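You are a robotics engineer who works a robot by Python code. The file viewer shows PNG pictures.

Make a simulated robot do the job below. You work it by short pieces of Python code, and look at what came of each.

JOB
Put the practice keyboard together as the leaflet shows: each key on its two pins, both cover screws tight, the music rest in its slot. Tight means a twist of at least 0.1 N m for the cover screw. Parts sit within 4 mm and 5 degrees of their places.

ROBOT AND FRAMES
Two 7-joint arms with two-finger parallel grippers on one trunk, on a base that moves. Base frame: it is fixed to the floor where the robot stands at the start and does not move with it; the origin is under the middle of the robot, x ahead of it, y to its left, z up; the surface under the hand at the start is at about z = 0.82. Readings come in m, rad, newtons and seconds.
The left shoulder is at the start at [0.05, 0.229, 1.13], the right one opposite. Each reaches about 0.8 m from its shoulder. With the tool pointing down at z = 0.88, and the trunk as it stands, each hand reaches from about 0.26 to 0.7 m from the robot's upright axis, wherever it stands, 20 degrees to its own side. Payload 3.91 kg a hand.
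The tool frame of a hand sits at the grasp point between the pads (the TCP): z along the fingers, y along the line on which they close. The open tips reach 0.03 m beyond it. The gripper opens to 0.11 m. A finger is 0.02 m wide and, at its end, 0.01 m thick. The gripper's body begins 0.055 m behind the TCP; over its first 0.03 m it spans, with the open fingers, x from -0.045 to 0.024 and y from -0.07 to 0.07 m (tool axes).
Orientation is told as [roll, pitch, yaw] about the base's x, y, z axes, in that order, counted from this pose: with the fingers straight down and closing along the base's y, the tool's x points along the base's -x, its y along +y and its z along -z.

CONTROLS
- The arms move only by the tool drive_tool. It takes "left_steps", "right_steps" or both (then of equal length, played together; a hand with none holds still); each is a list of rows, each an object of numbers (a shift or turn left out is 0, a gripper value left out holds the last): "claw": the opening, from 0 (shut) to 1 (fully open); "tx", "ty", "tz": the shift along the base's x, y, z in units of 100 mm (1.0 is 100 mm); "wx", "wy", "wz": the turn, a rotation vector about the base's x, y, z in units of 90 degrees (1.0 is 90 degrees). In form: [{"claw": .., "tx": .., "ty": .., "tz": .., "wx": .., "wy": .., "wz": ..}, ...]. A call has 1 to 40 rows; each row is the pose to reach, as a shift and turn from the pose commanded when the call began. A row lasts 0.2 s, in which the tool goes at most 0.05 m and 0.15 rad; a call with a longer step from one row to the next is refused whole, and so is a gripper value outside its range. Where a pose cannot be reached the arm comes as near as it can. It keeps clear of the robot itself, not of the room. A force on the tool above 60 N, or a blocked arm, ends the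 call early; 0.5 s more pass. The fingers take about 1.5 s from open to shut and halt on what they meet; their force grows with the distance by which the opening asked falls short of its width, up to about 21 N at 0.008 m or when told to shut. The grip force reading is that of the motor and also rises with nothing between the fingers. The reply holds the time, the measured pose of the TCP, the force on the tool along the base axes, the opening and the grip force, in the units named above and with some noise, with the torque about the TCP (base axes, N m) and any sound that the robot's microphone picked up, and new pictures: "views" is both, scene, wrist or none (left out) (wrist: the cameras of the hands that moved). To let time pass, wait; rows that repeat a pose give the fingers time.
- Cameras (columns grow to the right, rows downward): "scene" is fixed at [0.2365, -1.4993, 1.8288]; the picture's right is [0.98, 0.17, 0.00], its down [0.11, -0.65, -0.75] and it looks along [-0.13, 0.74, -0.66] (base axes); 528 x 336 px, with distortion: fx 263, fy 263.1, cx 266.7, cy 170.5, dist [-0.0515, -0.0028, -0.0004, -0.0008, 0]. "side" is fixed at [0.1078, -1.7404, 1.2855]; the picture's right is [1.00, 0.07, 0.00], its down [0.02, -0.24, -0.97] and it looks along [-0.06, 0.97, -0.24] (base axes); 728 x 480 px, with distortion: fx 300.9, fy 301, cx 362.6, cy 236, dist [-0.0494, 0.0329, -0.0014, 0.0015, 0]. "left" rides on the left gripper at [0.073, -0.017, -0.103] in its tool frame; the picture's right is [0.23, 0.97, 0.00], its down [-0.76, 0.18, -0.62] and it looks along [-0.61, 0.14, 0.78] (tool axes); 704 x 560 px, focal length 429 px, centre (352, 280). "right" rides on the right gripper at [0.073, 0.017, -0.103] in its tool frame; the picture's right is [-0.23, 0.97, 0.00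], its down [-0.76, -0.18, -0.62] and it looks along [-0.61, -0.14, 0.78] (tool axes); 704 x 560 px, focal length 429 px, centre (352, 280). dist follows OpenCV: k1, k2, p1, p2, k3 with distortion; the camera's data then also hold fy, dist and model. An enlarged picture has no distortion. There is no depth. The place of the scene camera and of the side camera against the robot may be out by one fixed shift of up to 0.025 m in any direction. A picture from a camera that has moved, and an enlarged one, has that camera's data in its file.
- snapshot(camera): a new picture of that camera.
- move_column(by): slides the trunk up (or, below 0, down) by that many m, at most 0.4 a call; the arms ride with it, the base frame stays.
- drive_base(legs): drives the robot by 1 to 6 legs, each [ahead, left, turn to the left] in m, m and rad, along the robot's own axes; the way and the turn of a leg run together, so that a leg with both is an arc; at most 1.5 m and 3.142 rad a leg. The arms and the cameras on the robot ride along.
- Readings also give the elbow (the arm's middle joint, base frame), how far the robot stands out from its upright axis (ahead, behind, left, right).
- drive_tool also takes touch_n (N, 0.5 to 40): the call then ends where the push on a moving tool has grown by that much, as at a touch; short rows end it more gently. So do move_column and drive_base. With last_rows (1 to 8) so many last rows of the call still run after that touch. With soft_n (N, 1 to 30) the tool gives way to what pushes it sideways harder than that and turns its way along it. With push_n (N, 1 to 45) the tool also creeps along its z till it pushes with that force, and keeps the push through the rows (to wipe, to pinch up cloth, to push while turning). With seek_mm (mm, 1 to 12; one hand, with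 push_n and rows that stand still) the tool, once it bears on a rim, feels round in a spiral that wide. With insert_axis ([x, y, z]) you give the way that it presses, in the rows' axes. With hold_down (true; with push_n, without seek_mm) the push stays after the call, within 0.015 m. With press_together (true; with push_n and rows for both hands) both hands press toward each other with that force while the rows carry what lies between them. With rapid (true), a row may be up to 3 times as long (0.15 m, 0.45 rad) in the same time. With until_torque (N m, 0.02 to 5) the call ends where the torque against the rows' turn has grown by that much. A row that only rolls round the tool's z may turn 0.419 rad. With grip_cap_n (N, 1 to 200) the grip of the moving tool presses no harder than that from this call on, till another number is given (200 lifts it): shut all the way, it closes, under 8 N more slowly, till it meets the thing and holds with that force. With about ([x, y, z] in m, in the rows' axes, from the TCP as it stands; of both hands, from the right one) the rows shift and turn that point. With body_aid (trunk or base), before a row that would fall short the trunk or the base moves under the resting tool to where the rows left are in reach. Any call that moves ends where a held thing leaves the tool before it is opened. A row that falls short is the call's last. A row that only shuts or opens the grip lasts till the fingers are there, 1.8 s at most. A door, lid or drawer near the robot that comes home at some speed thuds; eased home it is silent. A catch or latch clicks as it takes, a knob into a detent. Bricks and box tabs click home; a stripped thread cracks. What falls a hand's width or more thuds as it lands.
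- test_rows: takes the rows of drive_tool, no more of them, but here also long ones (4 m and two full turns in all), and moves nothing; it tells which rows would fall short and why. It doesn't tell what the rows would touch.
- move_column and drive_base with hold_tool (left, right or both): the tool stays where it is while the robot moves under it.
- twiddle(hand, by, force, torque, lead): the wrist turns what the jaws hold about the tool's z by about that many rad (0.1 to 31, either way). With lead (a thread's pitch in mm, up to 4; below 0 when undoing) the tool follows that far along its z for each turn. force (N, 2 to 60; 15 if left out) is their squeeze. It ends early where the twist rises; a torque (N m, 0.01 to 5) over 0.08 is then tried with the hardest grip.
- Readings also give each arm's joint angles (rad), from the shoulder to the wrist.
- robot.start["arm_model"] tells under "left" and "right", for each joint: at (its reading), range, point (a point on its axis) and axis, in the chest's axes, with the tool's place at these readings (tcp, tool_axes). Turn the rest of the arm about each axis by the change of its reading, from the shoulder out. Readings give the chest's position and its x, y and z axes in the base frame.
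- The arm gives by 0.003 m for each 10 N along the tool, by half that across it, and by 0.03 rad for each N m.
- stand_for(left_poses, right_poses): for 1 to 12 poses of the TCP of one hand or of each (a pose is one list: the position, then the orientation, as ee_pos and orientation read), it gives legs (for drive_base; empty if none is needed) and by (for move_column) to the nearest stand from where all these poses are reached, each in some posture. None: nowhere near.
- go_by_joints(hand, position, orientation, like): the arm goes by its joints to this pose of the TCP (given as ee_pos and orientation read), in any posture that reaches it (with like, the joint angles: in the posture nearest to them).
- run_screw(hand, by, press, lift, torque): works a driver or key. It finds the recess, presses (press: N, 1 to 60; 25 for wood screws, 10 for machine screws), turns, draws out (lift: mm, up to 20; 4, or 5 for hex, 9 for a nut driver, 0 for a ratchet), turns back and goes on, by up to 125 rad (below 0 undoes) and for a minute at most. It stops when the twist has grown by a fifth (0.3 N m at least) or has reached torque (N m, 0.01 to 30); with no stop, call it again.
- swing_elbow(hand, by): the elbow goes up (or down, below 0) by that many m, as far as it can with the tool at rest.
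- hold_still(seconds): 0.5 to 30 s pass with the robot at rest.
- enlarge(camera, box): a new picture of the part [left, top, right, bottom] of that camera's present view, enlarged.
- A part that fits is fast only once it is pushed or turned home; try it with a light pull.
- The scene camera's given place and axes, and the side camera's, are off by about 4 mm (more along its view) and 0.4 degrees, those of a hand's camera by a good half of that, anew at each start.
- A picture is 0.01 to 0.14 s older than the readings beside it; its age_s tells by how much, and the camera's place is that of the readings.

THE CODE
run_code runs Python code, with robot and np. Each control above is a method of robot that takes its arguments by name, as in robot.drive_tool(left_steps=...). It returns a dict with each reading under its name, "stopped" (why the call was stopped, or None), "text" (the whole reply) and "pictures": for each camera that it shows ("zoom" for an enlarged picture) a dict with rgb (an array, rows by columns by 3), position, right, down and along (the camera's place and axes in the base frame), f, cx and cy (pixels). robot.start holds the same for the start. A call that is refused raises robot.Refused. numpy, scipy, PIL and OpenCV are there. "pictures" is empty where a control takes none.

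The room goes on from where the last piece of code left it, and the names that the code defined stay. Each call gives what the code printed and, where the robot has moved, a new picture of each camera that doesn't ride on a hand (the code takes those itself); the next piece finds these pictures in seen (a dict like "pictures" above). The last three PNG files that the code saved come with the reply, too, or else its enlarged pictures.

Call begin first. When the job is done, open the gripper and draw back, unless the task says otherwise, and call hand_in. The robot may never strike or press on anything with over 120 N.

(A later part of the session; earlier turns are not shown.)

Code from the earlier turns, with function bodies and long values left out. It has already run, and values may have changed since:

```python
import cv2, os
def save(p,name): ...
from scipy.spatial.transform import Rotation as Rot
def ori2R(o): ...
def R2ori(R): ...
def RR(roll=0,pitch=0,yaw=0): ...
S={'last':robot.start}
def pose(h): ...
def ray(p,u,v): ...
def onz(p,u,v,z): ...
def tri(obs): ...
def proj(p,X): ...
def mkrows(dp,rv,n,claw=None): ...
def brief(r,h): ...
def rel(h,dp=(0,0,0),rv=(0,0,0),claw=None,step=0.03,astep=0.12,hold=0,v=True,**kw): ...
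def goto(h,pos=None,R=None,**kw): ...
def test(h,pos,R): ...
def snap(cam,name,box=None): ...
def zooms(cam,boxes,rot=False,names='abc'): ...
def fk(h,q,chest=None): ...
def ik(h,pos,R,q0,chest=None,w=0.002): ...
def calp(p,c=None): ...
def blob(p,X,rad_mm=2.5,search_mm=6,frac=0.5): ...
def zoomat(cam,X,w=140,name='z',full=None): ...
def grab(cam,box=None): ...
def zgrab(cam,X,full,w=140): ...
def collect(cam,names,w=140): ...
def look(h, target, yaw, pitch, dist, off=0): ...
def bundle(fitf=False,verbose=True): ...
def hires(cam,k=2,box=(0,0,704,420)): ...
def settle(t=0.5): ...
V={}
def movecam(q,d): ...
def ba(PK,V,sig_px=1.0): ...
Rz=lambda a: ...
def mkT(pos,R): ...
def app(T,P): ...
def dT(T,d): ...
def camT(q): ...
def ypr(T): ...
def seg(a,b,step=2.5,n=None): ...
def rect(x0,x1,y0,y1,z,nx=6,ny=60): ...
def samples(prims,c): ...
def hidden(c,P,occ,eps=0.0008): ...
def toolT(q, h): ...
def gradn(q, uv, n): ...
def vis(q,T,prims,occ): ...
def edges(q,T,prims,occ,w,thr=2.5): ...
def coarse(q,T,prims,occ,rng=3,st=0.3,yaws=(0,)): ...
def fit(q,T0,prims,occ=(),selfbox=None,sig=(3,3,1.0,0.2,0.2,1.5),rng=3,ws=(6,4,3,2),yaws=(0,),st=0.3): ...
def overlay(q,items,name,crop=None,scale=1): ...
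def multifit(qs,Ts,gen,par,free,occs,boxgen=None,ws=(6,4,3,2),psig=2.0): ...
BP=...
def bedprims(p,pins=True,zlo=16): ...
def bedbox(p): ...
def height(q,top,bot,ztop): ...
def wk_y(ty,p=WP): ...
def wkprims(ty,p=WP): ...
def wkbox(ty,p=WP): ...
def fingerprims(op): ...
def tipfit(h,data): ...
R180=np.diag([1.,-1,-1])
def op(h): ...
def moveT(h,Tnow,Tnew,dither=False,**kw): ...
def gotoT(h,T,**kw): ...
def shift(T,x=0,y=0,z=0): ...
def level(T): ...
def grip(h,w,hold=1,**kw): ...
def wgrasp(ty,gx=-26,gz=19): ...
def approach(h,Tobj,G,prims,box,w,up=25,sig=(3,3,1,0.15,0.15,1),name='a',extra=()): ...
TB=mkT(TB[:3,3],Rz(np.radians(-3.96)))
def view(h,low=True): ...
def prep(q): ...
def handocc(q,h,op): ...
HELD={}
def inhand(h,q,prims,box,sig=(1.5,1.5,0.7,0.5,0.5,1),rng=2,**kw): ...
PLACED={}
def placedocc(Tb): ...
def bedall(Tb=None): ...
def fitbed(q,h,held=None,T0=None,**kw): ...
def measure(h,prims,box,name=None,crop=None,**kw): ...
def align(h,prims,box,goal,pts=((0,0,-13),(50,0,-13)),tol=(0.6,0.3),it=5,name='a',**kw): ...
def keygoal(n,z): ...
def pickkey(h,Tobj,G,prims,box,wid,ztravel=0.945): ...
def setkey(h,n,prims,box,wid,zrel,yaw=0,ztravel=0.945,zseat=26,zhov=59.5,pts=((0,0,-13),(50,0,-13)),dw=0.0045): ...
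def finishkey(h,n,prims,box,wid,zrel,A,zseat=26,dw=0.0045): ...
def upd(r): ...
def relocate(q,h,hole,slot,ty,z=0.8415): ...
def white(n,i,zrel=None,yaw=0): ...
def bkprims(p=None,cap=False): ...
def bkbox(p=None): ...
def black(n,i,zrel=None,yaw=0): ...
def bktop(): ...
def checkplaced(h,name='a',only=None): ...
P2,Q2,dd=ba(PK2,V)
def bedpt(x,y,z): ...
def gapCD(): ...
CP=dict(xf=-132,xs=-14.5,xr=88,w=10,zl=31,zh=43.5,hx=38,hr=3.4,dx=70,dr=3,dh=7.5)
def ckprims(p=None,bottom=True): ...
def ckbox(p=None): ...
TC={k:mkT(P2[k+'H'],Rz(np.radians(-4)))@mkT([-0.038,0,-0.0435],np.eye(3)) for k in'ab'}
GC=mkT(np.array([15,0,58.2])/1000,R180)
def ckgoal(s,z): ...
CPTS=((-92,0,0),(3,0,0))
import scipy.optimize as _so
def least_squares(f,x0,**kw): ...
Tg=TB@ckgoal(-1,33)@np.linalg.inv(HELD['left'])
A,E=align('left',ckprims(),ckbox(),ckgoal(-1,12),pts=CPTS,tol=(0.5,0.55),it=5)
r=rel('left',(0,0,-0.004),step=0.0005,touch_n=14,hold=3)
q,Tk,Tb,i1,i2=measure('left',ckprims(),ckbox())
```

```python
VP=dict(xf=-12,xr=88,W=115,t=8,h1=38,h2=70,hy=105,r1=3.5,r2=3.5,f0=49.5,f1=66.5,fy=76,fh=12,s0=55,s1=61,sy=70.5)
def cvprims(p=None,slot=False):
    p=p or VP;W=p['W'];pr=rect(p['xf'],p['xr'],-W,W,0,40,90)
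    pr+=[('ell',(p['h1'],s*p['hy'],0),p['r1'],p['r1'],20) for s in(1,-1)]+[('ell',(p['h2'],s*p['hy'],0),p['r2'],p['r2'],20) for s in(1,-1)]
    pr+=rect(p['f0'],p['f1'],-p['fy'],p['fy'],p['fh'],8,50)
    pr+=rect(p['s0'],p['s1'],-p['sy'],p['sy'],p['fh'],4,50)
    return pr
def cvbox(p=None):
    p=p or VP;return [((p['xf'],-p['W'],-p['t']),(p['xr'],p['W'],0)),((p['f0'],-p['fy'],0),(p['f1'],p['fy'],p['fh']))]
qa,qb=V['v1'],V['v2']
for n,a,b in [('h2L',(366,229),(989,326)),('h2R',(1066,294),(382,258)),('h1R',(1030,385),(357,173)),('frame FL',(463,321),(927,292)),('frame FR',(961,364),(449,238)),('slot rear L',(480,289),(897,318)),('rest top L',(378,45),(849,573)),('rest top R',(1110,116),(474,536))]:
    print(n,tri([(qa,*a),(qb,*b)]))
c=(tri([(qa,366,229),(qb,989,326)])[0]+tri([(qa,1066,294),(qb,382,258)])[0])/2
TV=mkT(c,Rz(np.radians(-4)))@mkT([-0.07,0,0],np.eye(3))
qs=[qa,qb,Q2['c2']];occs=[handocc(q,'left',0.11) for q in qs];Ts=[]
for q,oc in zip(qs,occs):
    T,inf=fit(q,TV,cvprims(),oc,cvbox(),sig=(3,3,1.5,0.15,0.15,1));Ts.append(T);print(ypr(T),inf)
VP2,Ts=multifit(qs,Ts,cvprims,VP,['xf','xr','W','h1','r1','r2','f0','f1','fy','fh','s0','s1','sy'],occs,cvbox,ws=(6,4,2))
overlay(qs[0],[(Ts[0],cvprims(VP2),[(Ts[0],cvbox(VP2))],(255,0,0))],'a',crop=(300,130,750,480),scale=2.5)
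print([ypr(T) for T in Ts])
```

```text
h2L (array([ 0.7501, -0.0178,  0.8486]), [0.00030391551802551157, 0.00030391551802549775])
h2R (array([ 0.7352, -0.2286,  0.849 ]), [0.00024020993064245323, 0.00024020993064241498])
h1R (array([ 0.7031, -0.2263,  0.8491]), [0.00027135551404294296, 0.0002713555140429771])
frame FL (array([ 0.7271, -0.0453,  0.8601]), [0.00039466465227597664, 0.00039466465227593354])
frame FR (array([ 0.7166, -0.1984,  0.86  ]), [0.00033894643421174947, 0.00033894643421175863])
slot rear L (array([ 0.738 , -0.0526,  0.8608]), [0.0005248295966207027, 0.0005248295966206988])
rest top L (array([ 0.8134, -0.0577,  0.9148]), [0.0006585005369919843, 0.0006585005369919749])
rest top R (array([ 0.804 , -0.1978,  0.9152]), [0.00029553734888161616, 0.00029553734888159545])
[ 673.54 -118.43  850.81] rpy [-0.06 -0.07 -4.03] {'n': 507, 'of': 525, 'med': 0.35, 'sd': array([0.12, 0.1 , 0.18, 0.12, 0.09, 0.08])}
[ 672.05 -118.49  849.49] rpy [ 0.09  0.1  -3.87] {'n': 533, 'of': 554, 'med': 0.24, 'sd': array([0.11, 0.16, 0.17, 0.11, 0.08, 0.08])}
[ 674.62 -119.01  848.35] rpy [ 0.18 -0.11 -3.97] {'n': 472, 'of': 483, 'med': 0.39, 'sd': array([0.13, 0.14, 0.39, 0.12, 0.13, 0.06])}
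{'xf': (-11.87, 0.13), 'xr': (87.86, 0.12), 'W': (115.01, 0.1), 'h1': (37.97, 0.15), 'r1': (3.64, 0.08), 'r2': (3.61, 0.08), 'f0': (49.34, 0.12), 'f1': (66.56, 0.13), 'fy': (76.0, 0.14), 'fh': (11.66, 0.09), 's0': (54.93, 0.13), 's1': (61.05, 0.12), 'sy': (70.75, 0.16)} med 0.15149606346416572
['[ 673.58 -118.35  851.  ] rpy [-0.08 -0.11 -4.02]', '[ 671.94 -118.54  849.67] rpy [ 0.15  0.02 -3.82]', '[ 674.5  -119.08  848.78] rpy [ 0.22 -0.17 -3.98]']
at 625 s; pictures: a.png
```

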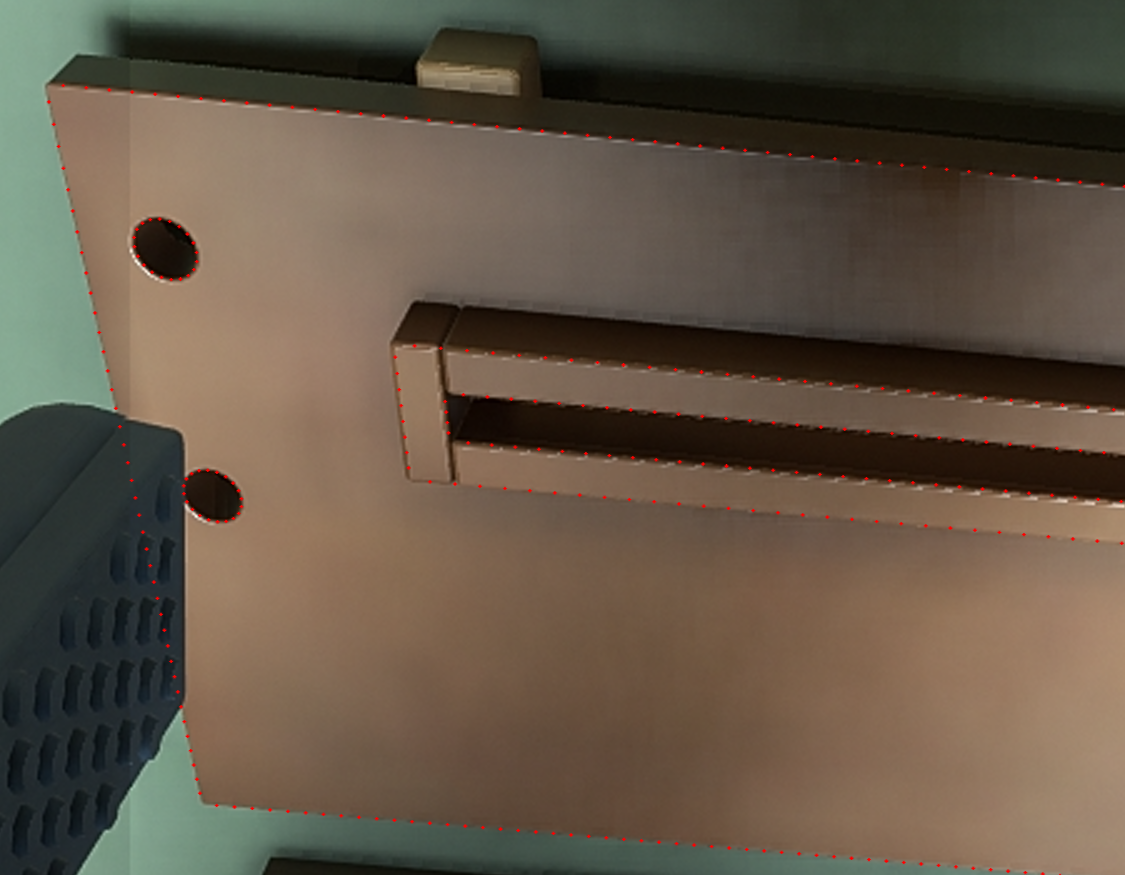

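```python
VP.update(xf=-11.9,xr=87.9,r1=3.62,r2=3.62,f0=49.35,f1=66.6,fy=76,fh=11.7,s0=54.95,s1=61.05,sy=70.75)
TV=mkT([0.673,-0.1186,0.8497],Rz(np.radians(-3.95)))
CP.update(zl=31,zh=45)
for k in('ckL','ckR'): PLACED[k].update(box=ckbox(),prims=ckprims())
MEAS={}
for nm,(tg,yaw,pitch,dist) in dict(m1=([0.53,-0.11,0.87],-12,5,0.28),m2=([0.53,-0.11,0.87],80,-3,0.32),m3=([0.55,-0.11,0.87],168,3,0.28)).items():
    P,R=look('left',tg,yaw,pitch,dist)
    t=test('left',P,R);print(P,t[:250]);assert t.startswith('every')
    goto('left',P,R,hold=2,v=False);settle()
    q=V[nm]=view('left'); save(q,nm+'.png')
    Tb,inf,oc=fitbed(q,'left');print('bed',ypr(Tb),inf)
    for n in ('ckL','ckR'):
        v=PLACED[n];T,i=fit(q,Tb@v['T'],v['prims'],handocc(q,'left',0.11)+placedocc(Tb),None,sig=(1.5,1,0.7,0.3,0.3,0.5),rng=1.2)
        A=np.linalg.inv(Tb)@T;print(n,ypr(np.linalg.inv(v['T'])@A),i['n'],i['of'],'dowel',app(A,[0.07,0,0.045])*1000,'hole',app(A,[0.038,0,0.045])*1000)
        MEAS.setdefault(n,[]).append(A)
os.remove('m1.png')
```

```text
[ 0.5132 -0.1127  1.0285] every row is in reach
bed [ 549.04 -113.14  843.42] rpy [ 0.01  0.   -4.  ] {'n': 265, 'of': 318, 'med': 0.25, 'sd': array([0.18, 0.1 , 0.3 , 0.16, 0.17, 0.09])}
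ckL [0.49 0.15 0.3 ] rpy [-0.01 -0.09  0.18] 201 214 dowel [ 70.4222 105.3768  45.407 ] hole [ 38.4224 105.2768  45.3569]
ckR [ 0.46 -0.16  0.14] rpy [ 0.04 -0.01 -0.22] 200 220 dowel [  70.4577 -105.4539   45.1523] hole [  38.4579 -105.3322   45.1488]
[ 0.5298 -0.1652  1.061 ] every row is in reach
bed [ 548.38 -112.68  842.56] rpy [-0.    0.06 -4.01] {'n': 267, 'of': 308, 'med': 0.25, 'sd': array([0.13, 0.23, 0.39, 0.16, 0.18, 0.06])}
ckL [0.31 0.1  0.23] rpy [-0.04  0.04  0.15] 285 332 dowel [ 70.3369 105.3151  45.1848] hole [ 38.337  105.2325  45.2075]
ckR [-0.    1.2   0.08] rpy [-0.06 -0.    0.08] 47 54 dowel [  69.9926 -103.6549   45.0866] hole [  37.9927 -103.7001   45.0845]
[ 0.5722 -0.1085  1.0278] every row is in reach
bed [ 548.37 -111.81  841.59] rpy [-0.04  0.02 -4.05] {'n': 230, 'of': 276, 'med': 0.3, 'sd': array([0.15, 0.11, 0.28, 0.17, 0.19, 0.06])}
ckL [ 0.21 -0.05 -0.08] rpy [-0.07  0.07  0.23] 228 242 dowel [ 70.2607 105.2863  44.8314] hole [ 38.261  105.1603  44.8705]
ckR [ 0.29 -0.11  0.37] rpy [ 0.02  0.08 -0.18] 284 294 dowel [  70.3597 -105.3523   45.2658] hole [  38.3599 -105.251    45.3124]
at 635 s; pictures: scene, side, m2.png, m3.png
```

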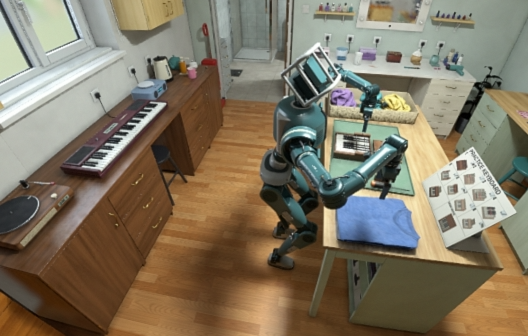

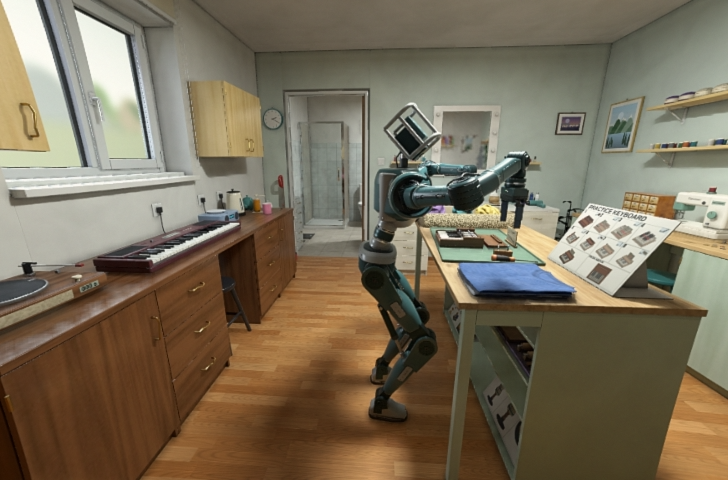

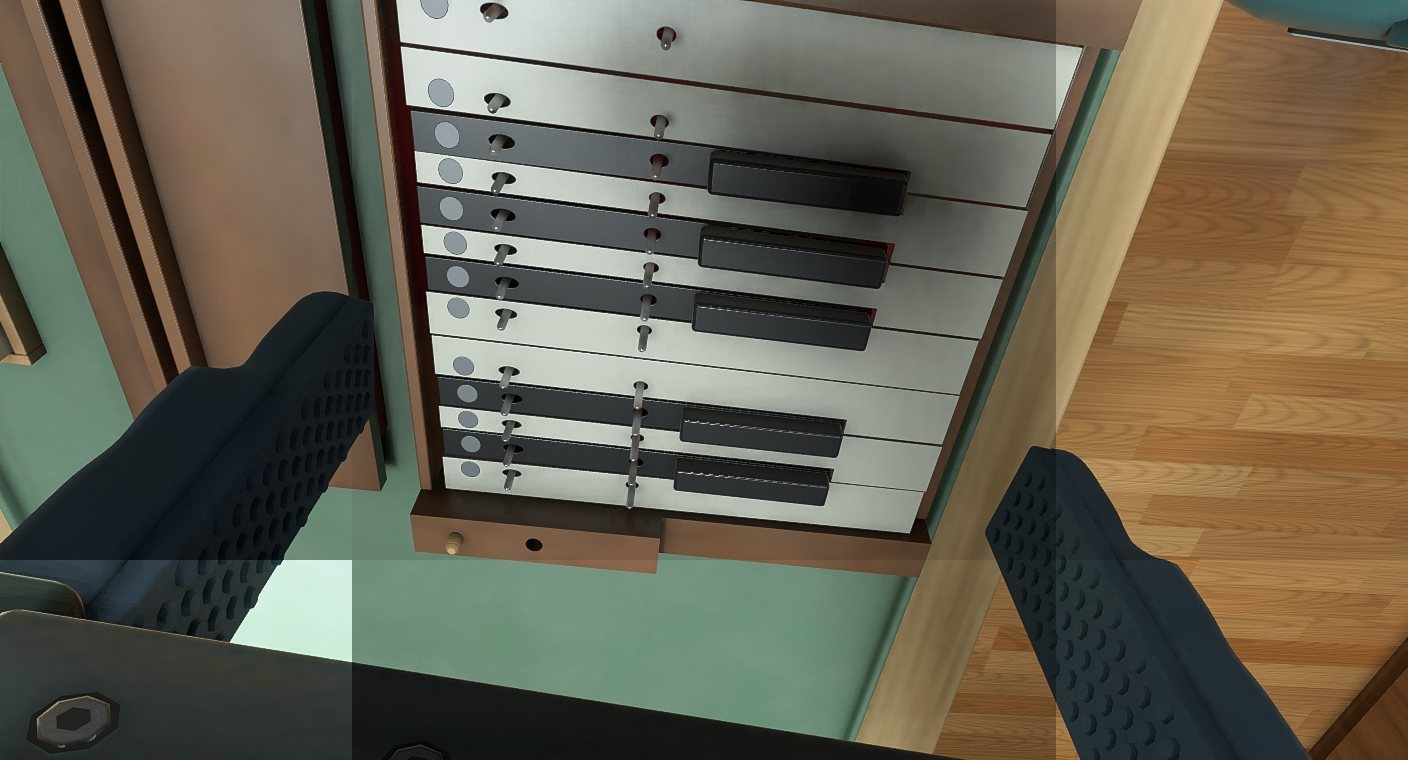

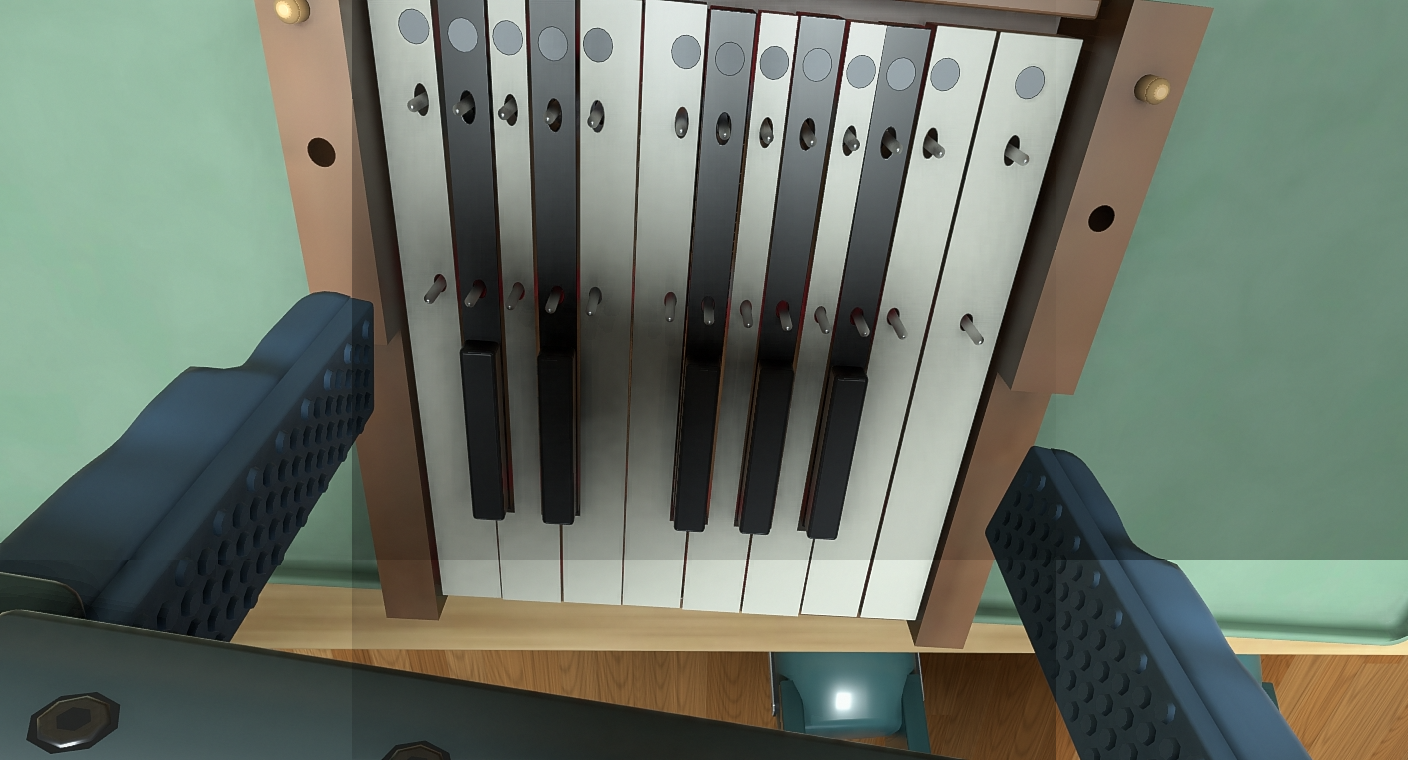

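```python
def compound(items):
    pr=[]
    for T,prims in items:
        f=lambda a:tuple(app(T,np.array(a)/1000)*1000)
        for p in prims:
            if p[0]=='seg': pr.append(('seg',f(p[1]),f(p[2]),p[3]))
            elif p[0]=='ell': pr.append(('ell',f(p[1]),p[2],p[3],p[4]))
            else:
                a=f((p[1],p[2],p[3]));pr.append((p[0],a[0],a[1],a[2],a[2]+p[4]-p[3],p[5]))
    return pr
PLACED['ckL']['T']=ckgoal(1,0)@mkT([0.0003,0.0001,0.0001],Rz(np.radians(0.18)))
PLACED['ckR']['T']=ckgoal(-1,0)@mkT([0.00035,-0.00012,0.0001],Rz(np.radians(-0.2)))
for n in ['C','D','E','F','G','A','B','C2']:
    v=PLACED[n];As=[]
    for nm in('m2','m3'):
        q=V[nm];Tb=fitbed(q,'left')[0]
        T,i=fit(q,Tb@v['T'],v['prims'],handocc(q,'left',0.11)+placedocc(Tb),None,sig=(1,0.5,0.5,0.3,0.3,0.4),rng=0.6,ws=(3,2,2));As.append(np.linalg.inv(Tb)@T)
    print(n,[ypr(np.linalg.inv(v['T'])@A) for A in As])
    v['Tm']=mkT(np.mean([A[:3,3] for A in As],0),Rot.from_matrix([A[:3,:3] for A in As]).mean().as_matrix())
def bedall(Tb=None):
    return bedprims(BP)+compound([(PLACED[k]['T'],ckprims(bottom=False)) for k in('ckL','ckR')])
GV=mkT(np.array([58,0,30])/1000,Rz(np.radians(-90))@R180)
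Tg=TV@GV;print(np.degrees(R2ori(Tg[:3,:3])))
goto('left',Tg[:3,3]+[0,-0.04,0.12],Tg[:3,:3],claw=0.034/0.11,hold=2);settle()
q=view('left');oc=handocc(q,'left',op('left'))
T1,i1=fit(q,TV,cvprims(),oc,cvbox(),sig=(3,3,1.5,0.2,0.2,1));Tb,i2,_=fitbed(q,'left',(T1,cvbox()));print(ypr(T1),i1,ypr(Tb),i2)
VB=np.linalg.inv(Tb)@T1;print(ypr(VB))
assert i1['n']>0.7*i1['of']
q,T=approach('left',level(T1),GV,cvprims(),cvbox(),0.034,sig=(2,2,1,0.2,0.2,1))
Tb,i2,_=fitbed(q,'left',(T,cvbox()));print('via bed',ypr(Tb@VB),i2)
```

```text
C ['[0.08 0.56 0.91] rpy [0.07 0.01 0.13]', '[-0.09  0.26  0.5 ] rpy [0.03 0.18 0.31]']
D ['[-0.45  0.33  0.77] rpy [ 0.02  0.13 -0.06]', '[-0.68 -0.03  0.46] rpy [0.02 0.24 0.02]']
E ['[-0.12  0.35  0.55] rpy [-0.16  0.1  -0.11]', '[-0.42 -0.1   0.19] rpy [-0.02  0.28 -0.09]']
F ['[0.14 0.39 0.63] rpy [-0.07  0.09 -0.16]', '[-0.11  0.03  0.35] rpy [-0.    0.25 -0.13]']
G ['[-0.45  0.25  0.84] rpy [ 0.07  0.18 -0.18]', '[-0.63 -0.17  0.62] rpy [-0.02  0.28 -0.19]']
A ['[-0.55  0.19  0.72] rpy [ 0.07  0.14 -0.18]', '[-0.78 -0.24  0.65] rpy [-0.03  0.28 -0.2 ]']
B ['[0.55 0.5  0.71] rpy [-0.03  0.07 -0.01]', '[0.33 0.04 0.41] rpy [-0.01  0.22  0.01]']
C2 ['[0.54 0.38 0.31] rpy [-0.03 -0.01  0.06]', '[ 0.31 -0.14  0.51] rpy [-0.08  0.22  0.09]']
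[ 0.    0.   86.05]
l t=637.4 stop=None pos=[ 0.7324 -0.1629  1.    ] ori=[ 0.23  0.06 85.83] F=[0.4, 0.0, -0.1] M=[-0.01, -0.01, 0.02] op=0.0339 g=0.1
[ 673.02 -116.86  848.52] rpy [ 0.26 -0.03 -4.03] {'n': 314, 'of': 382, 'med': 0.33, 'sd': array([0.07, 0.46, 0.35, 0.15, 0.16, 0.05])} [ 548.46 -109.46  842.77] rpy [ 0.05  0.1  -4.  ] {'n': 467, 'of': 510, 'med': 0.12, 'sd': array([0.16, 0.12, 0.21, 0.09, 0.09, 0.05])}
[124.76   1.32   5.97] rpy [ 0.21 -0.13 -0.04]
l t=639.4 stop=None pos=[ 0.7293 -0.1208  0.9023] ori=[-0.34 -0.06 86.  ] F=[0.2, 0.5, -0.3] M=[-0.01, -0.03, 0.01] op=0.0339 g=0.1
obj [ 675.31 -117.41  850.43] rpy [ 0.01  0.06 -4.1 ] {'n': 193, 'of': 254, 'med': 0.4, 'sd': array([0.05, 0.43, 0.18, 0.17, 0.13, 0.06])}
l t=641.4 stop=None pos=[ 0.7316 -0.1229  0.8792] ori=[ 0.29 -0.46 85.94] F=[0.1, 0.1, 0.7] M=[0.0, 0.02, -0.01] op=0.0339 g=0.1
obj [ 673.94 -116.92  849.47] rpy [ 0.03  0.09 -4.11] {'n': 156, 'of': 220, 'med': 0.49, 'sd': array([0.06, 2.  , 0.16, 0.16, 0.12, 0.07])}
tool in obj [58.21 -0.95 29.93] rpy [ 0.34  0.2  -0.03] want [58.  0. 30.]
via bed [ 674.37 -117.19  848.21] rpy [ 0.21 -0.13 -3.86] {'n': 1, 'of': 2, 'med': 0.12, 'sd': array([2.48, 1.81, 1.  , 0.2 , 0.2 , 1.48])}
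at 642 s; pictures: scene, side, a.png
```

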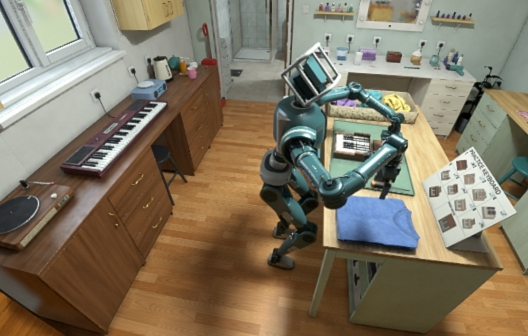

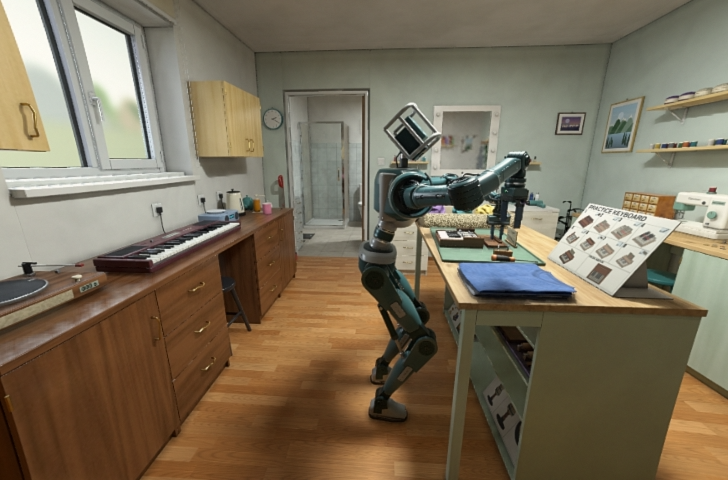

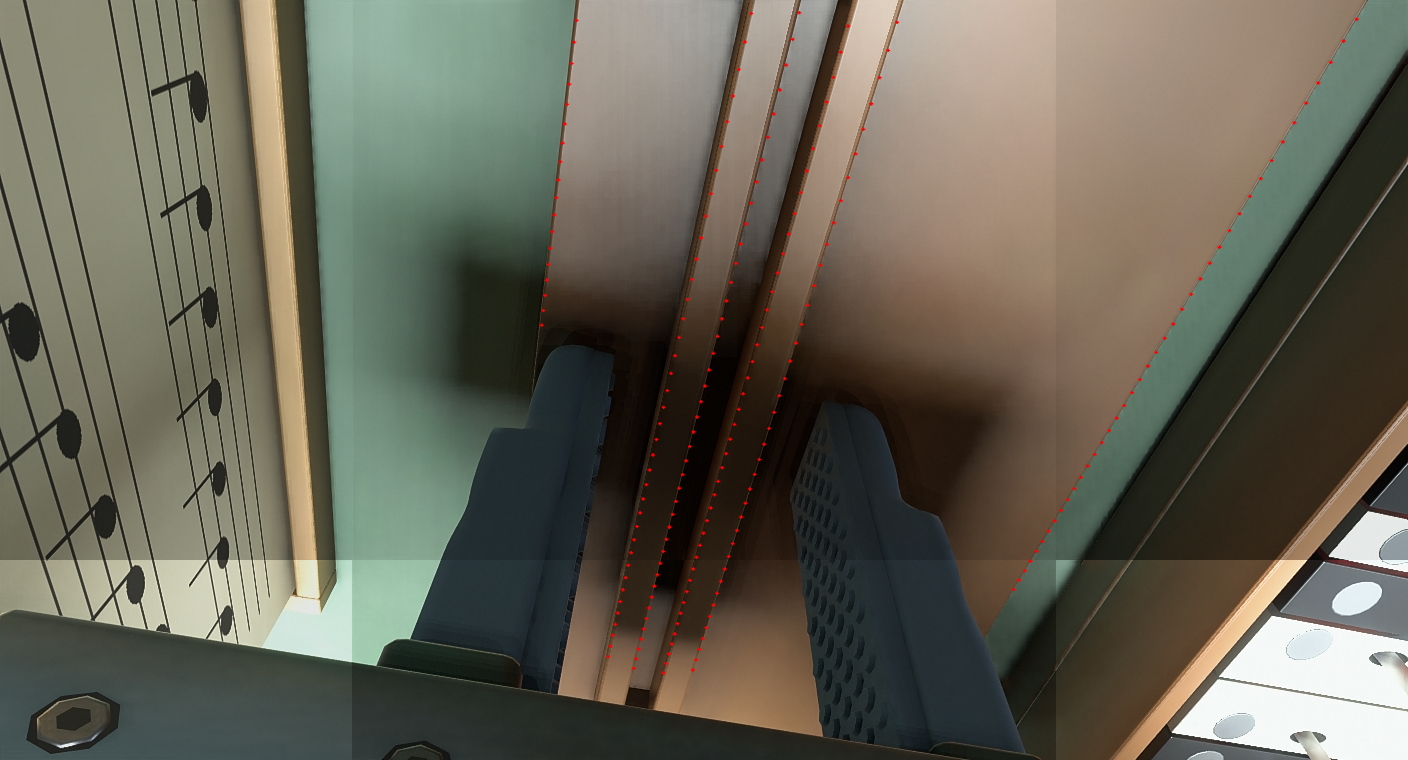

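```python
def cvprims(p=None,slot=False):
    p=p or VP;W=p['W'];pr=rect(p['xf'],p['xr'],-W,W,0,40,90)
    pr+=[('ell',(p['h1'],s*p['hy'],0),p['r1'],p['r1'],20) for s in(1,-1)]+[('ell',(p['h2'],s*p['hy'],0),p['r2'],p['r2'],20) for s in(1,-1)]
    pr+=rect(p['f0'],p['f1'],-p['fy'],p['fy'],p['fh'],8,50)+rect(p['s0'],p['s1'],-p['sy'],p['sy'],p['fh'],4,50)
    pr+=[('seg',(56.3,s*71,0),(60,s*71,0),14) for s in(1,-1)]
    return pr
def cvbox(p=None):
    p=p or VP;return [((p['xf'],-p['W'],-p['t']),(p['xr'],p['W'],0)),((p['f0'],-p['fy'],0),(p['s0'],p['fy'],p['fh'])),((p['s1'],-p['fy'],0),(p['f1'],p['fy'],p['fh'])),((p['f0'],71,0),(p['f1'],p['fy'],p['fh'])),((p['f0'],-p['fy'],0),(p['f1'],-71,p['fh']))]
_ho=handocc
def handocc(q,h,op):
    w=op*500+0.3
    bx=[((-11,w,-10),(11,w+12,28)),((-11,-w-12,-10),(11,-w,28)),((-12,w,-56),(12,w+19,12)),((-12,-w-19,-56),(12,-w,12)),((-47,-80,-90),(19,80,-55))]
    return [(toolT(q,h),bx)]
oc=handocc(q,'left',op('left'))
T2,inf=fit(q,T,cvprims(),oc,cvbox(),sig=(2,2,1,0.2,0.2,1),rng=2);print(inf,ypr(np.linalg.inv(T2)@toolT(q,'left')))
overlay(q,[(T2,cvprims(),oc+[(T2,cvbox())],(255,0,0))],'a',crop=(540,600,760,740),scale=4)
HELD['left']=np.linalg.inv(toolT(q,'left'))@T2
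r=grip('left',0,hold=2)
rel('left',(0,0,0.012),step=0.003,hold=2);settle();print(S['last']['left_mean force'],S['last']['left_moment'])
q=view('left');T,inf=inhand('left',q,cvprims(),cvbox(),sig=(1.5,0.5,0.7,1,1,1),rng=1.2);print(inf,ypr(np.linalg.inv(T)@toolT(q,'left')))
overlay(q,[(T,cvprims(),handocc(q,'left',op('left'))+[(T,cvbox())],(255,0,0))],'b')
```

```text
{'n': 187, 'of': 250, 'med': 0.51, 'sd': array([0.06, 0.39, 0.15, 0.16, 0.11, 0.06])} [58.19 -0.06 29.98] rpy [179.86   0.32 -90.03]
l t=643.1 stop=None pos=[ 0.7317 -0.1227  0.8794] ori=[ 0.29 -0.46 85.94] F=[0.3, -0.6, 0.1] M=[0.01, 0.0, 0.05] op=0.0178 g=20.9
l t=644.4 stop=None pos=[ 0.7329 -0.1241  0.8924] ori=[ 0.29 -0.46 85.94] F=[-1.2, -0.3, -1.5] M=[0.03, -0.05, 0.03] op=0.0178 g=20.9
[0.27, -0.22, -1.54] [-0.02, -0.04, 0.04]
{'n': 176, 'of': 216, 'med': 0.49, 'sd': array([0.07, 0.4 , 0.15, 0.2 , 0.14, 0.09])} [58.51  0.16 30.12] rpy [179.89   0.23 -89.85]
at 645 s; pictures: scene, side, a.png, b.png
```

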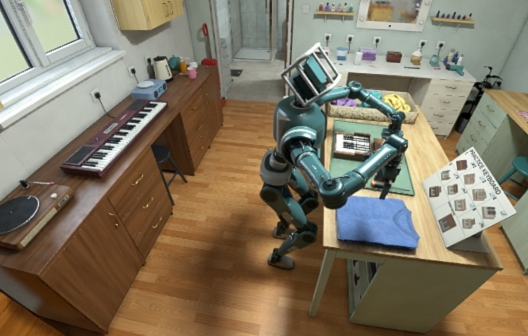

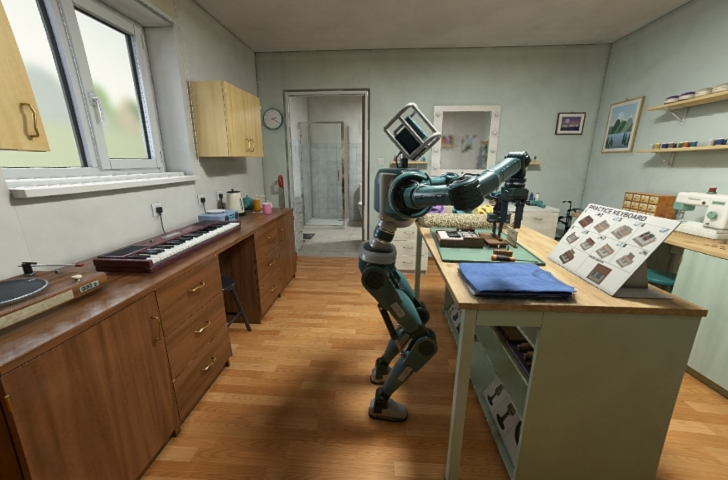

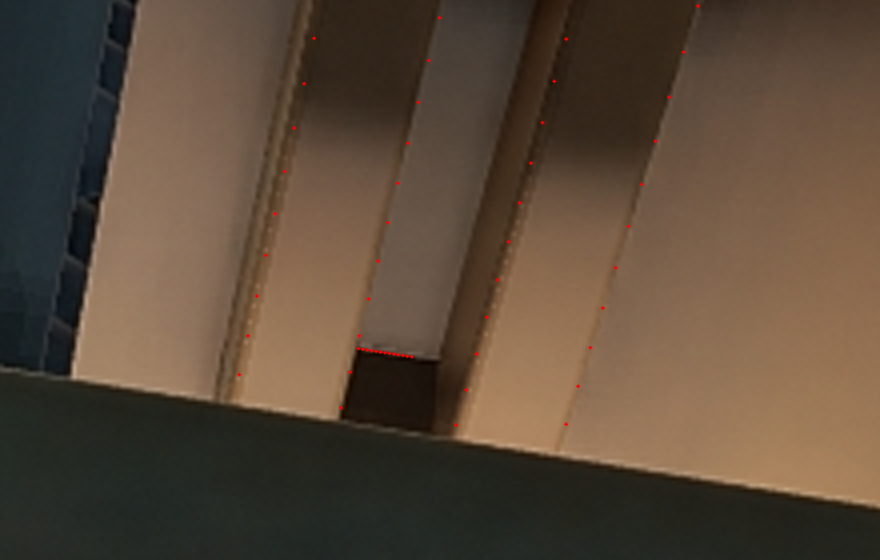

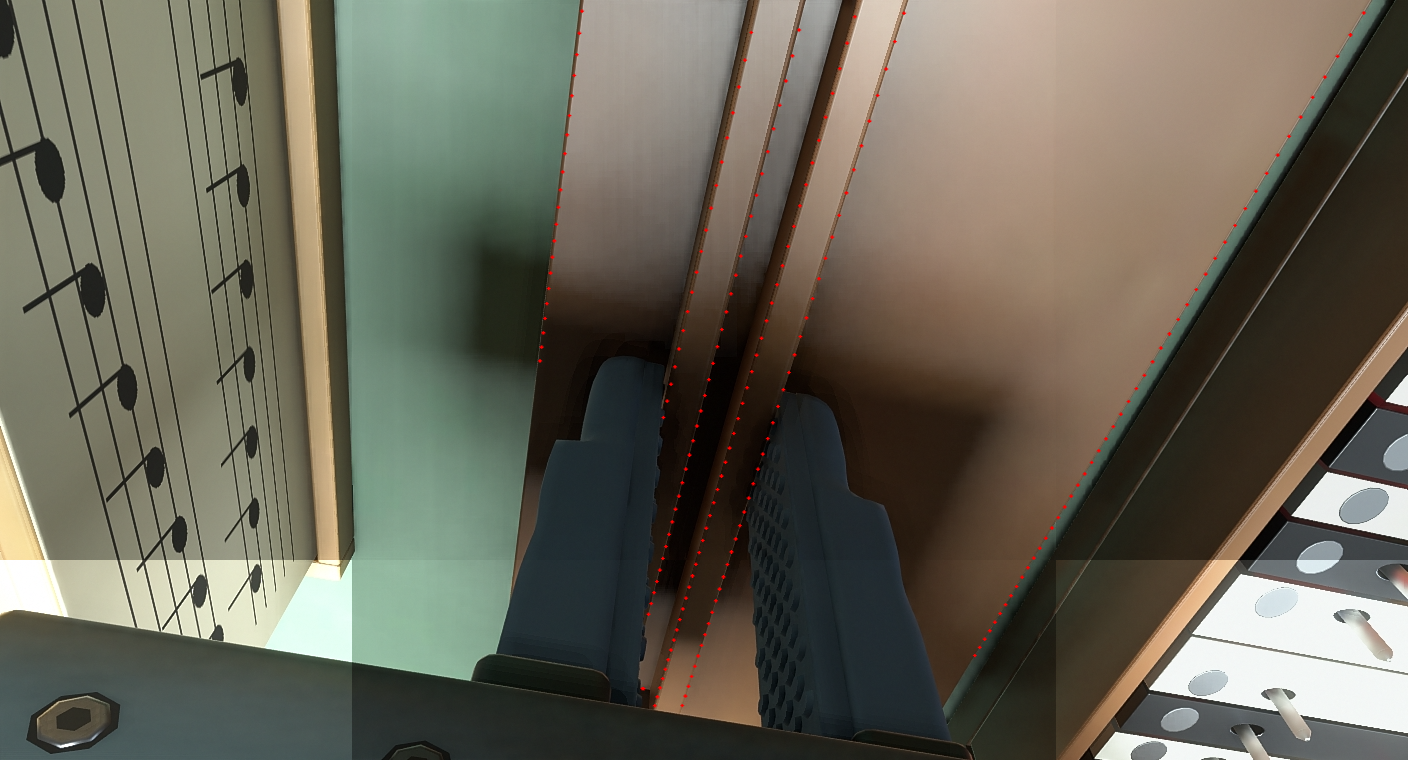

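```python
HELD['left']=np.linalg.inv(toolT(q,'left'))@T
WN=['C','D','E','F','G','A','B','C2']
def bedall(Tb=None):
    return bedprims(BP)+compound([(PLACED[k]['T'],ckprims(bottom=False)) for k in('ckL','ckR')]+[(PLACED[n]['Tm'],[p for p in PLACED[n]['prims'] if p[0]=='seg']) for n in WN])
def cvgoal(z): return mkT(np.array([0.3,0,z])/1000,np.eye(3))
VPTS=((70,105,-8),(70,-105,-8))
p=pose('left')[0];goto('left',[p[0],p[1],0.975],step=0.015,v=False)
Tg=TB@cvgoal(67)@np.linalg.inv(HELD['left'])
goto('left',[Tg[0,3],Tg[1,3],0.975],Tg[:3,:3],step=0.02,v=False);gotoT('left',Tg,step=0.01,touch_n=3,hold=2);settle()
q,Tk,Tb,i1,i2=measure('left',cvprims(),cvbox(),'a',sig=(0.5,0.3,0.3,0.3,0.3,0.3),rng=0);print(ypr(np.linalg.inv(Tb@cvgoal(0))@Tk),ypr(Tb),i1,i2)
```

```text
l t=650.4 stop=None pos=[ 0.6078 -0.1163  0.9375] ori=[ 0.11 -0.4  85.89] F=[0.2, 0.4, -1.8] M=[-0.01, -0.06, -0.02] op=0.0178 g=20.9
[-0.34  0.47 64.74] rpy [ 0.2  -0.21 -0.34] [ 548.94 -111.34  842.73] rpy [-0.08 -0.01 -3.89] {'n': 181, 'of': 218, 'med': 0.35, 'sd': array([0.06, 0.27, 0.13, 0.15, 0.12, 0.07])} {'n': 420, 'of': 429, 'med': 0.17, 'sd': array([0.27, 0.11, 0.23, 0.1 , 0.14, 0.11])}
at 651 s; pictures: scene, side, a.png
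```

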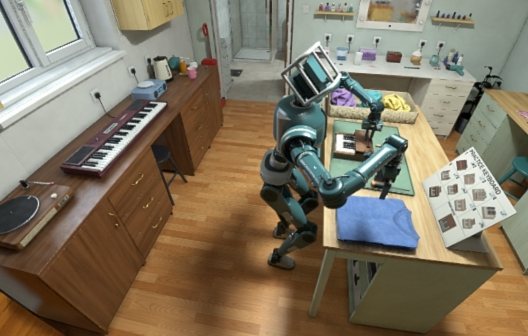

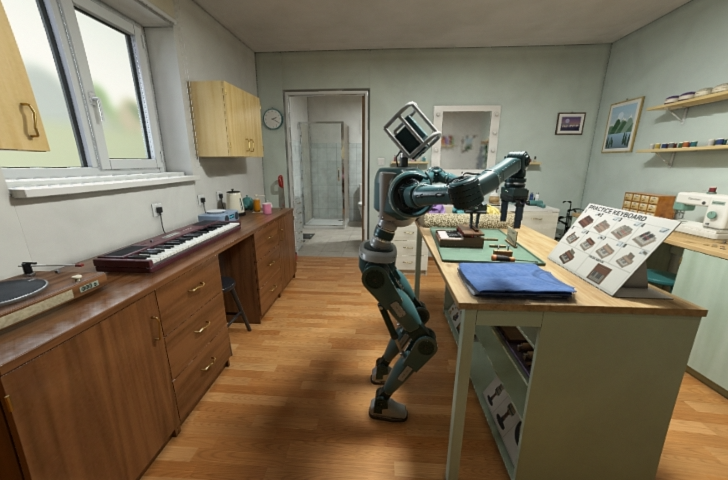

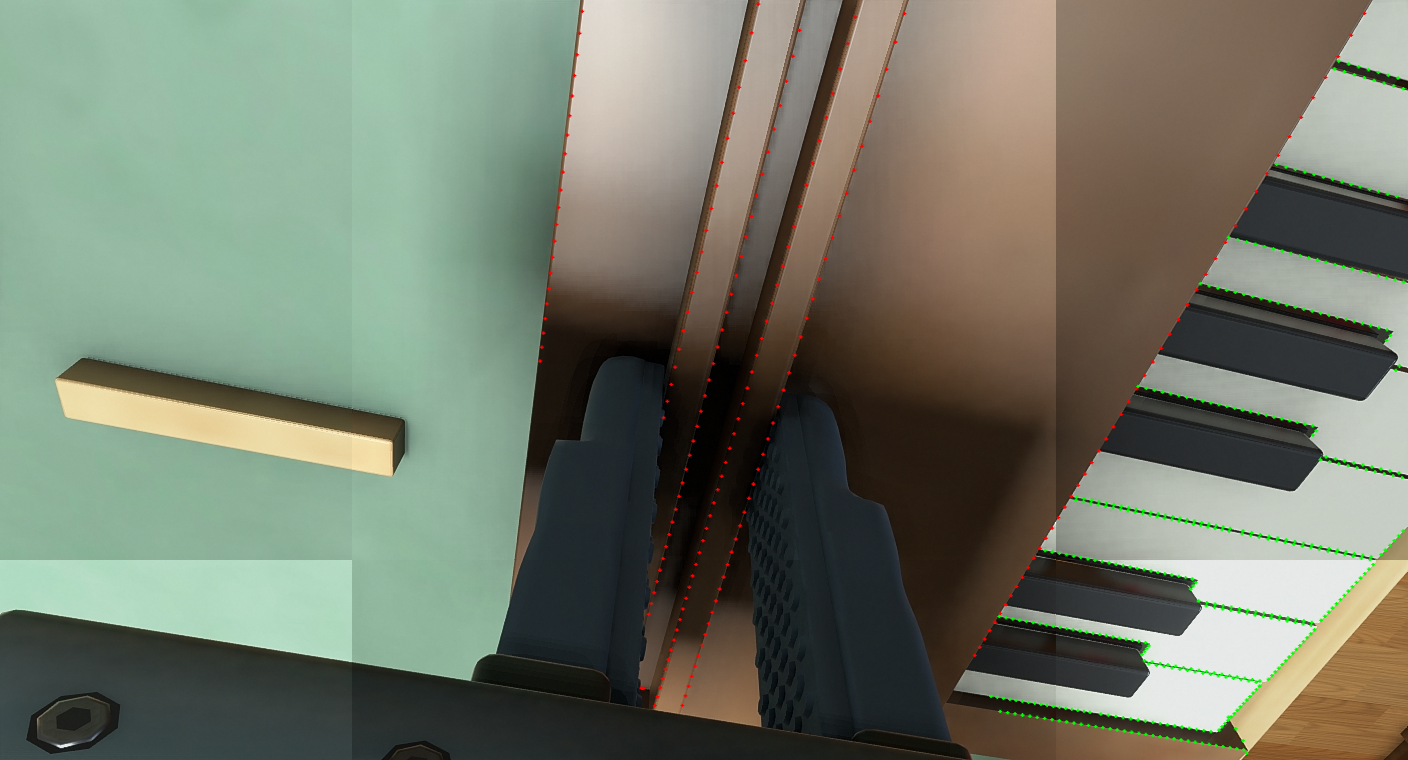

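```python
A,E=align('left',cvprims(),cvbox(),cvgoal(64),pts=VPTS,tol=(0.6,0.45),it=6,sig=(0.5,0.3,0.3,0.3,0.3,0.3),rng=0)
r=rel('left',(0,0,0.0515-A[2,3]),step=0.0005,touch_n=4,hold=2);settle();print(S['last']['left_mean force'],S['last']['left_moment'])
q,Tk,Tb,i1,i2=measure('left',cvprims(),cvbox(),'a',sig=(0.5,0.3,0.5,1,1,0.5),rng=0.6);print(ypr(np.linalg.inv(Tb@cvgoal(0))@Tk),ypr(Tb),i1['n'],i1['of'])
```

```text
0 err [[0.31, 0.08, 1.36], [-0.94, 0.08, 0.63]] rot [ 0.2  -0.21 -0.34] fit 178 218 420 429 sd [0.27 0.11 0.23] bed [ 548.9 -111.3  842.7]
1 err [[0.34, -0.37, 0.16], [0.84, -0.37, -0.15]] rot [0.08 0.24 0.14] fit 181 216 396 413 sd [0.28 0.11 0.22] bed [ 549.5 -112.   842.3]
2 err [[-0.11, 0.91, 0.16], [0.61, 0.91, -0.02]] rot [0.05 0.34 0.19] fit 176 216 409 421 sd [0.31 0.11 0.23] bed [ 549.6 -111.1  842.7]
3 err [[0.55, -0.48, -0.09], [0.2, -0.48, -0.48]] rot [ 0.11  0.25 -0.09] fit 178 216 401 439 sd [0.33 0.12 0.23] bed [ 550.2 -110.   843. ]
4 err [[0.6, -0.38, 0.88], [0.1, -0.38, 0.56]] rot [ 0.09  0.17 -0.14] fit 177 215 415 428 sd [0.29 0.11 0.23] bed [ 549.5 -111.1  842.7]
5 err [[-0.44, 0.67, -0.02], [-0.91, 0.67, -0.33]] rot [ 0.09  0.19 -0.13] fit 175 215 412 425 sd [0.29 0.11 0.23] bed [ 549.2 -111.2  842.9]
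6 err [[0.17, -0.19, -0.26], [-0.42, -0.19, -0.63]] rot [ 0.1   0.19 -0.16] fit 176 215 413 429 sd [0.29 0.11 0.23] bed [ 548.9 -111.3  842.5]
   >> stopped in row 24 (left hand): the force on the tool changed by as much as was asked; the commanded pose now lies on the row's line, as far along as the tool got
l t=664.7 stop=stopped in row 24 (left hand): the force on the tool changed by as much as was asked; the commanded pose now lies on the row's line, as far along as the tool got pos=[ 0.6084 -0.1153  0.9274] ori=[ 0.34 -0.4  86.12] F=[-0.2, -0.5, -0.4] M=[0.0, -0.08, -0.01] op=0.0178 g=20.8
[-0.18, -0.25, 0.3] [0.04, 0.0, 0.01]
[ 0.36 -0.06 54.27] rpy [ 0.14  0.09 -0.2 ] [ 550.93 -111.27  843.19] rpy [-0.04 -0.03 -3.89] 174 215
at 665 s; pictures: scene, side, a.png
```

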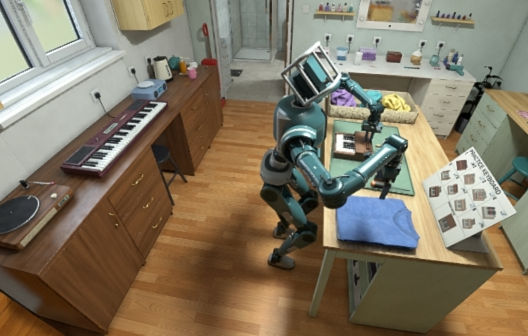

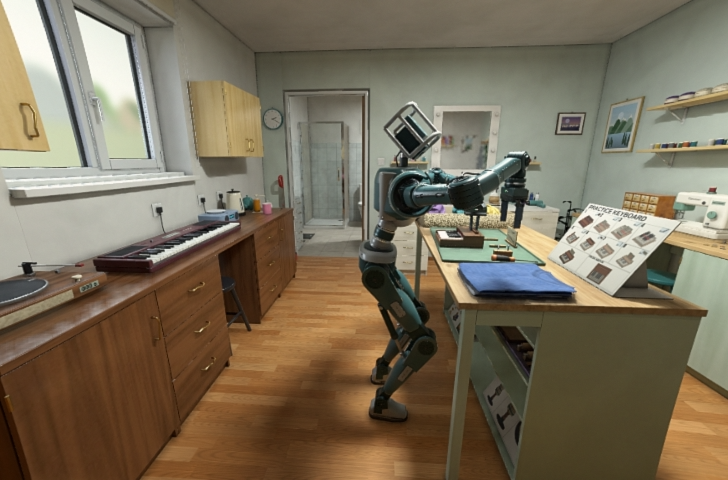

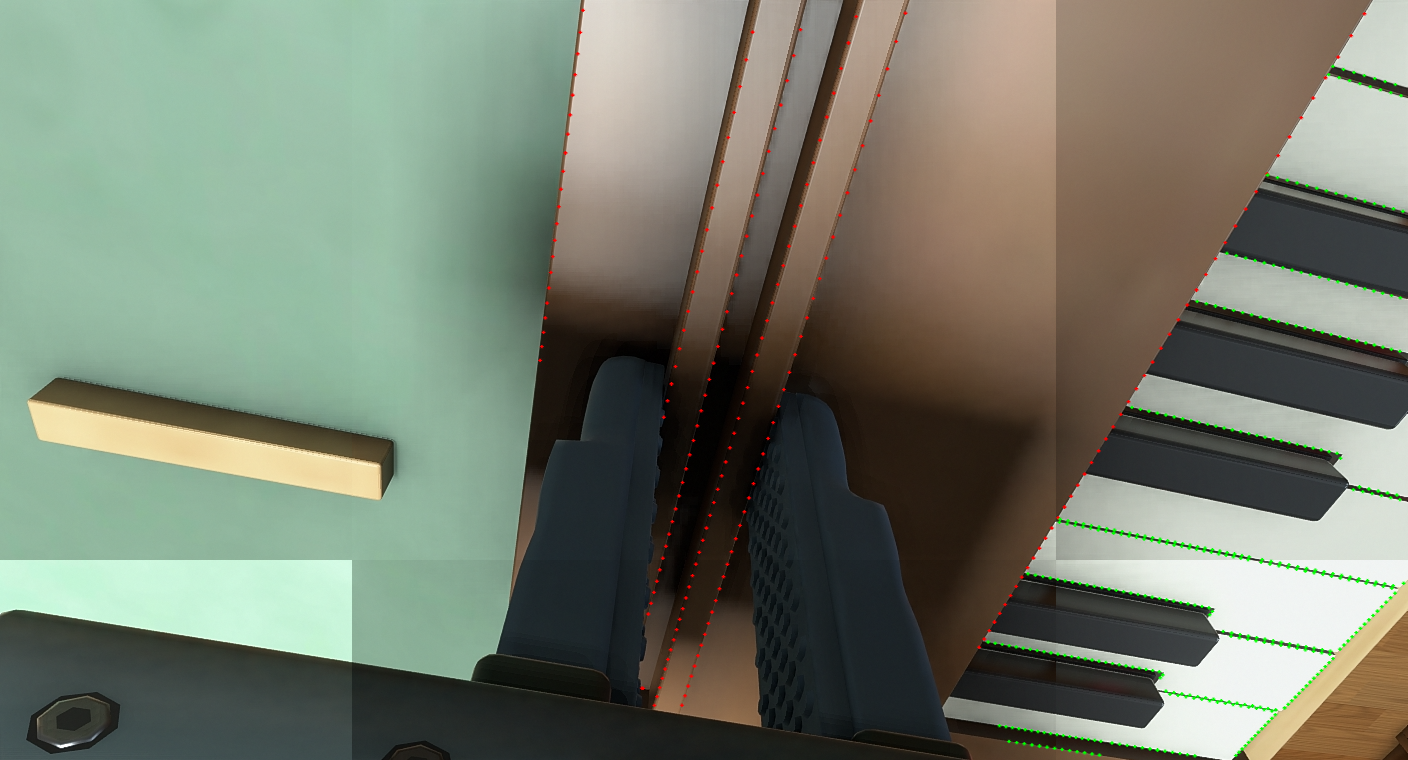

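```python
r=rel('left',(0,0,-0.003),step=0.0005,touch_n=12,hold=3);settle();print(S['last']['left_mean force'])
q,Tk,Tb,i1,i2=measure('left',cvprims(),cvbox(),None,sig=(0.5,0.3,0.5,1,1,0.5),rng=0.6);print(ypr(np.linalg.inv(Tb@cvgoal(0))@Tk))
rel('left',(0,0,0.003),step=0.001,hold=2,v=False)
grip('left',0.026,hold=3);rel('left',(0,0,0.02),step=0.005,v=False)
VP['t']=9
PLACED['cover']=dict(T=cvgoal(54.1),box=cvbox(),prims=cvprims())
goto('left',[0.60,-0.12,1.02],claw=1.0,v=False)
P,R=look('left',[0.57,-0.115,0.89],168,8,0.27);goto('left',P,R,hold=2,v=False);settle()
q,Tb=checkplaced('left','a',only=['cover','ckL','ckR']);V['f1']=q
```

```text
l t=667.2 stop=None pos=[ 0.6083 -0.1154  0.9274] ori=[ 0.34 -0.4  86.29] F=[0.8, 0.7, 3.9] M=[0.02, -0.01, -0.02] op=0.0178 g=20.8
[1.85, 1.51, 4.3]
[ 0.35 -0.11 54.26] rpy [ 0.13  0.09 -0.19]
l t=670.0 stop=None pos=[ 0.6072 -0.1155  0.9267] ori=[ 0.34 -0.4  86.29] F=[-0.2, -0.2, -0.6] M=[0.02, 0.03, -0.03] op=0.0265 g=0.0
bed [ 548.66 -110.45  842.1 ] rpy [-0.07 -0.01 -4.08] 885 964
cover [-0.59 -0.46  0.38] rpy [-0.14 -0.26 -0.03] 520 550
ckL [-0.06 -0.08 -0.06] rpy [-0.03  0.01 -0.16] 83 97
ckR [-0.12  0.12 -0.03] rpy [-0.1   0.03  0.06] 104 119
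at 676 s; pictures: scene, side, a.png
```

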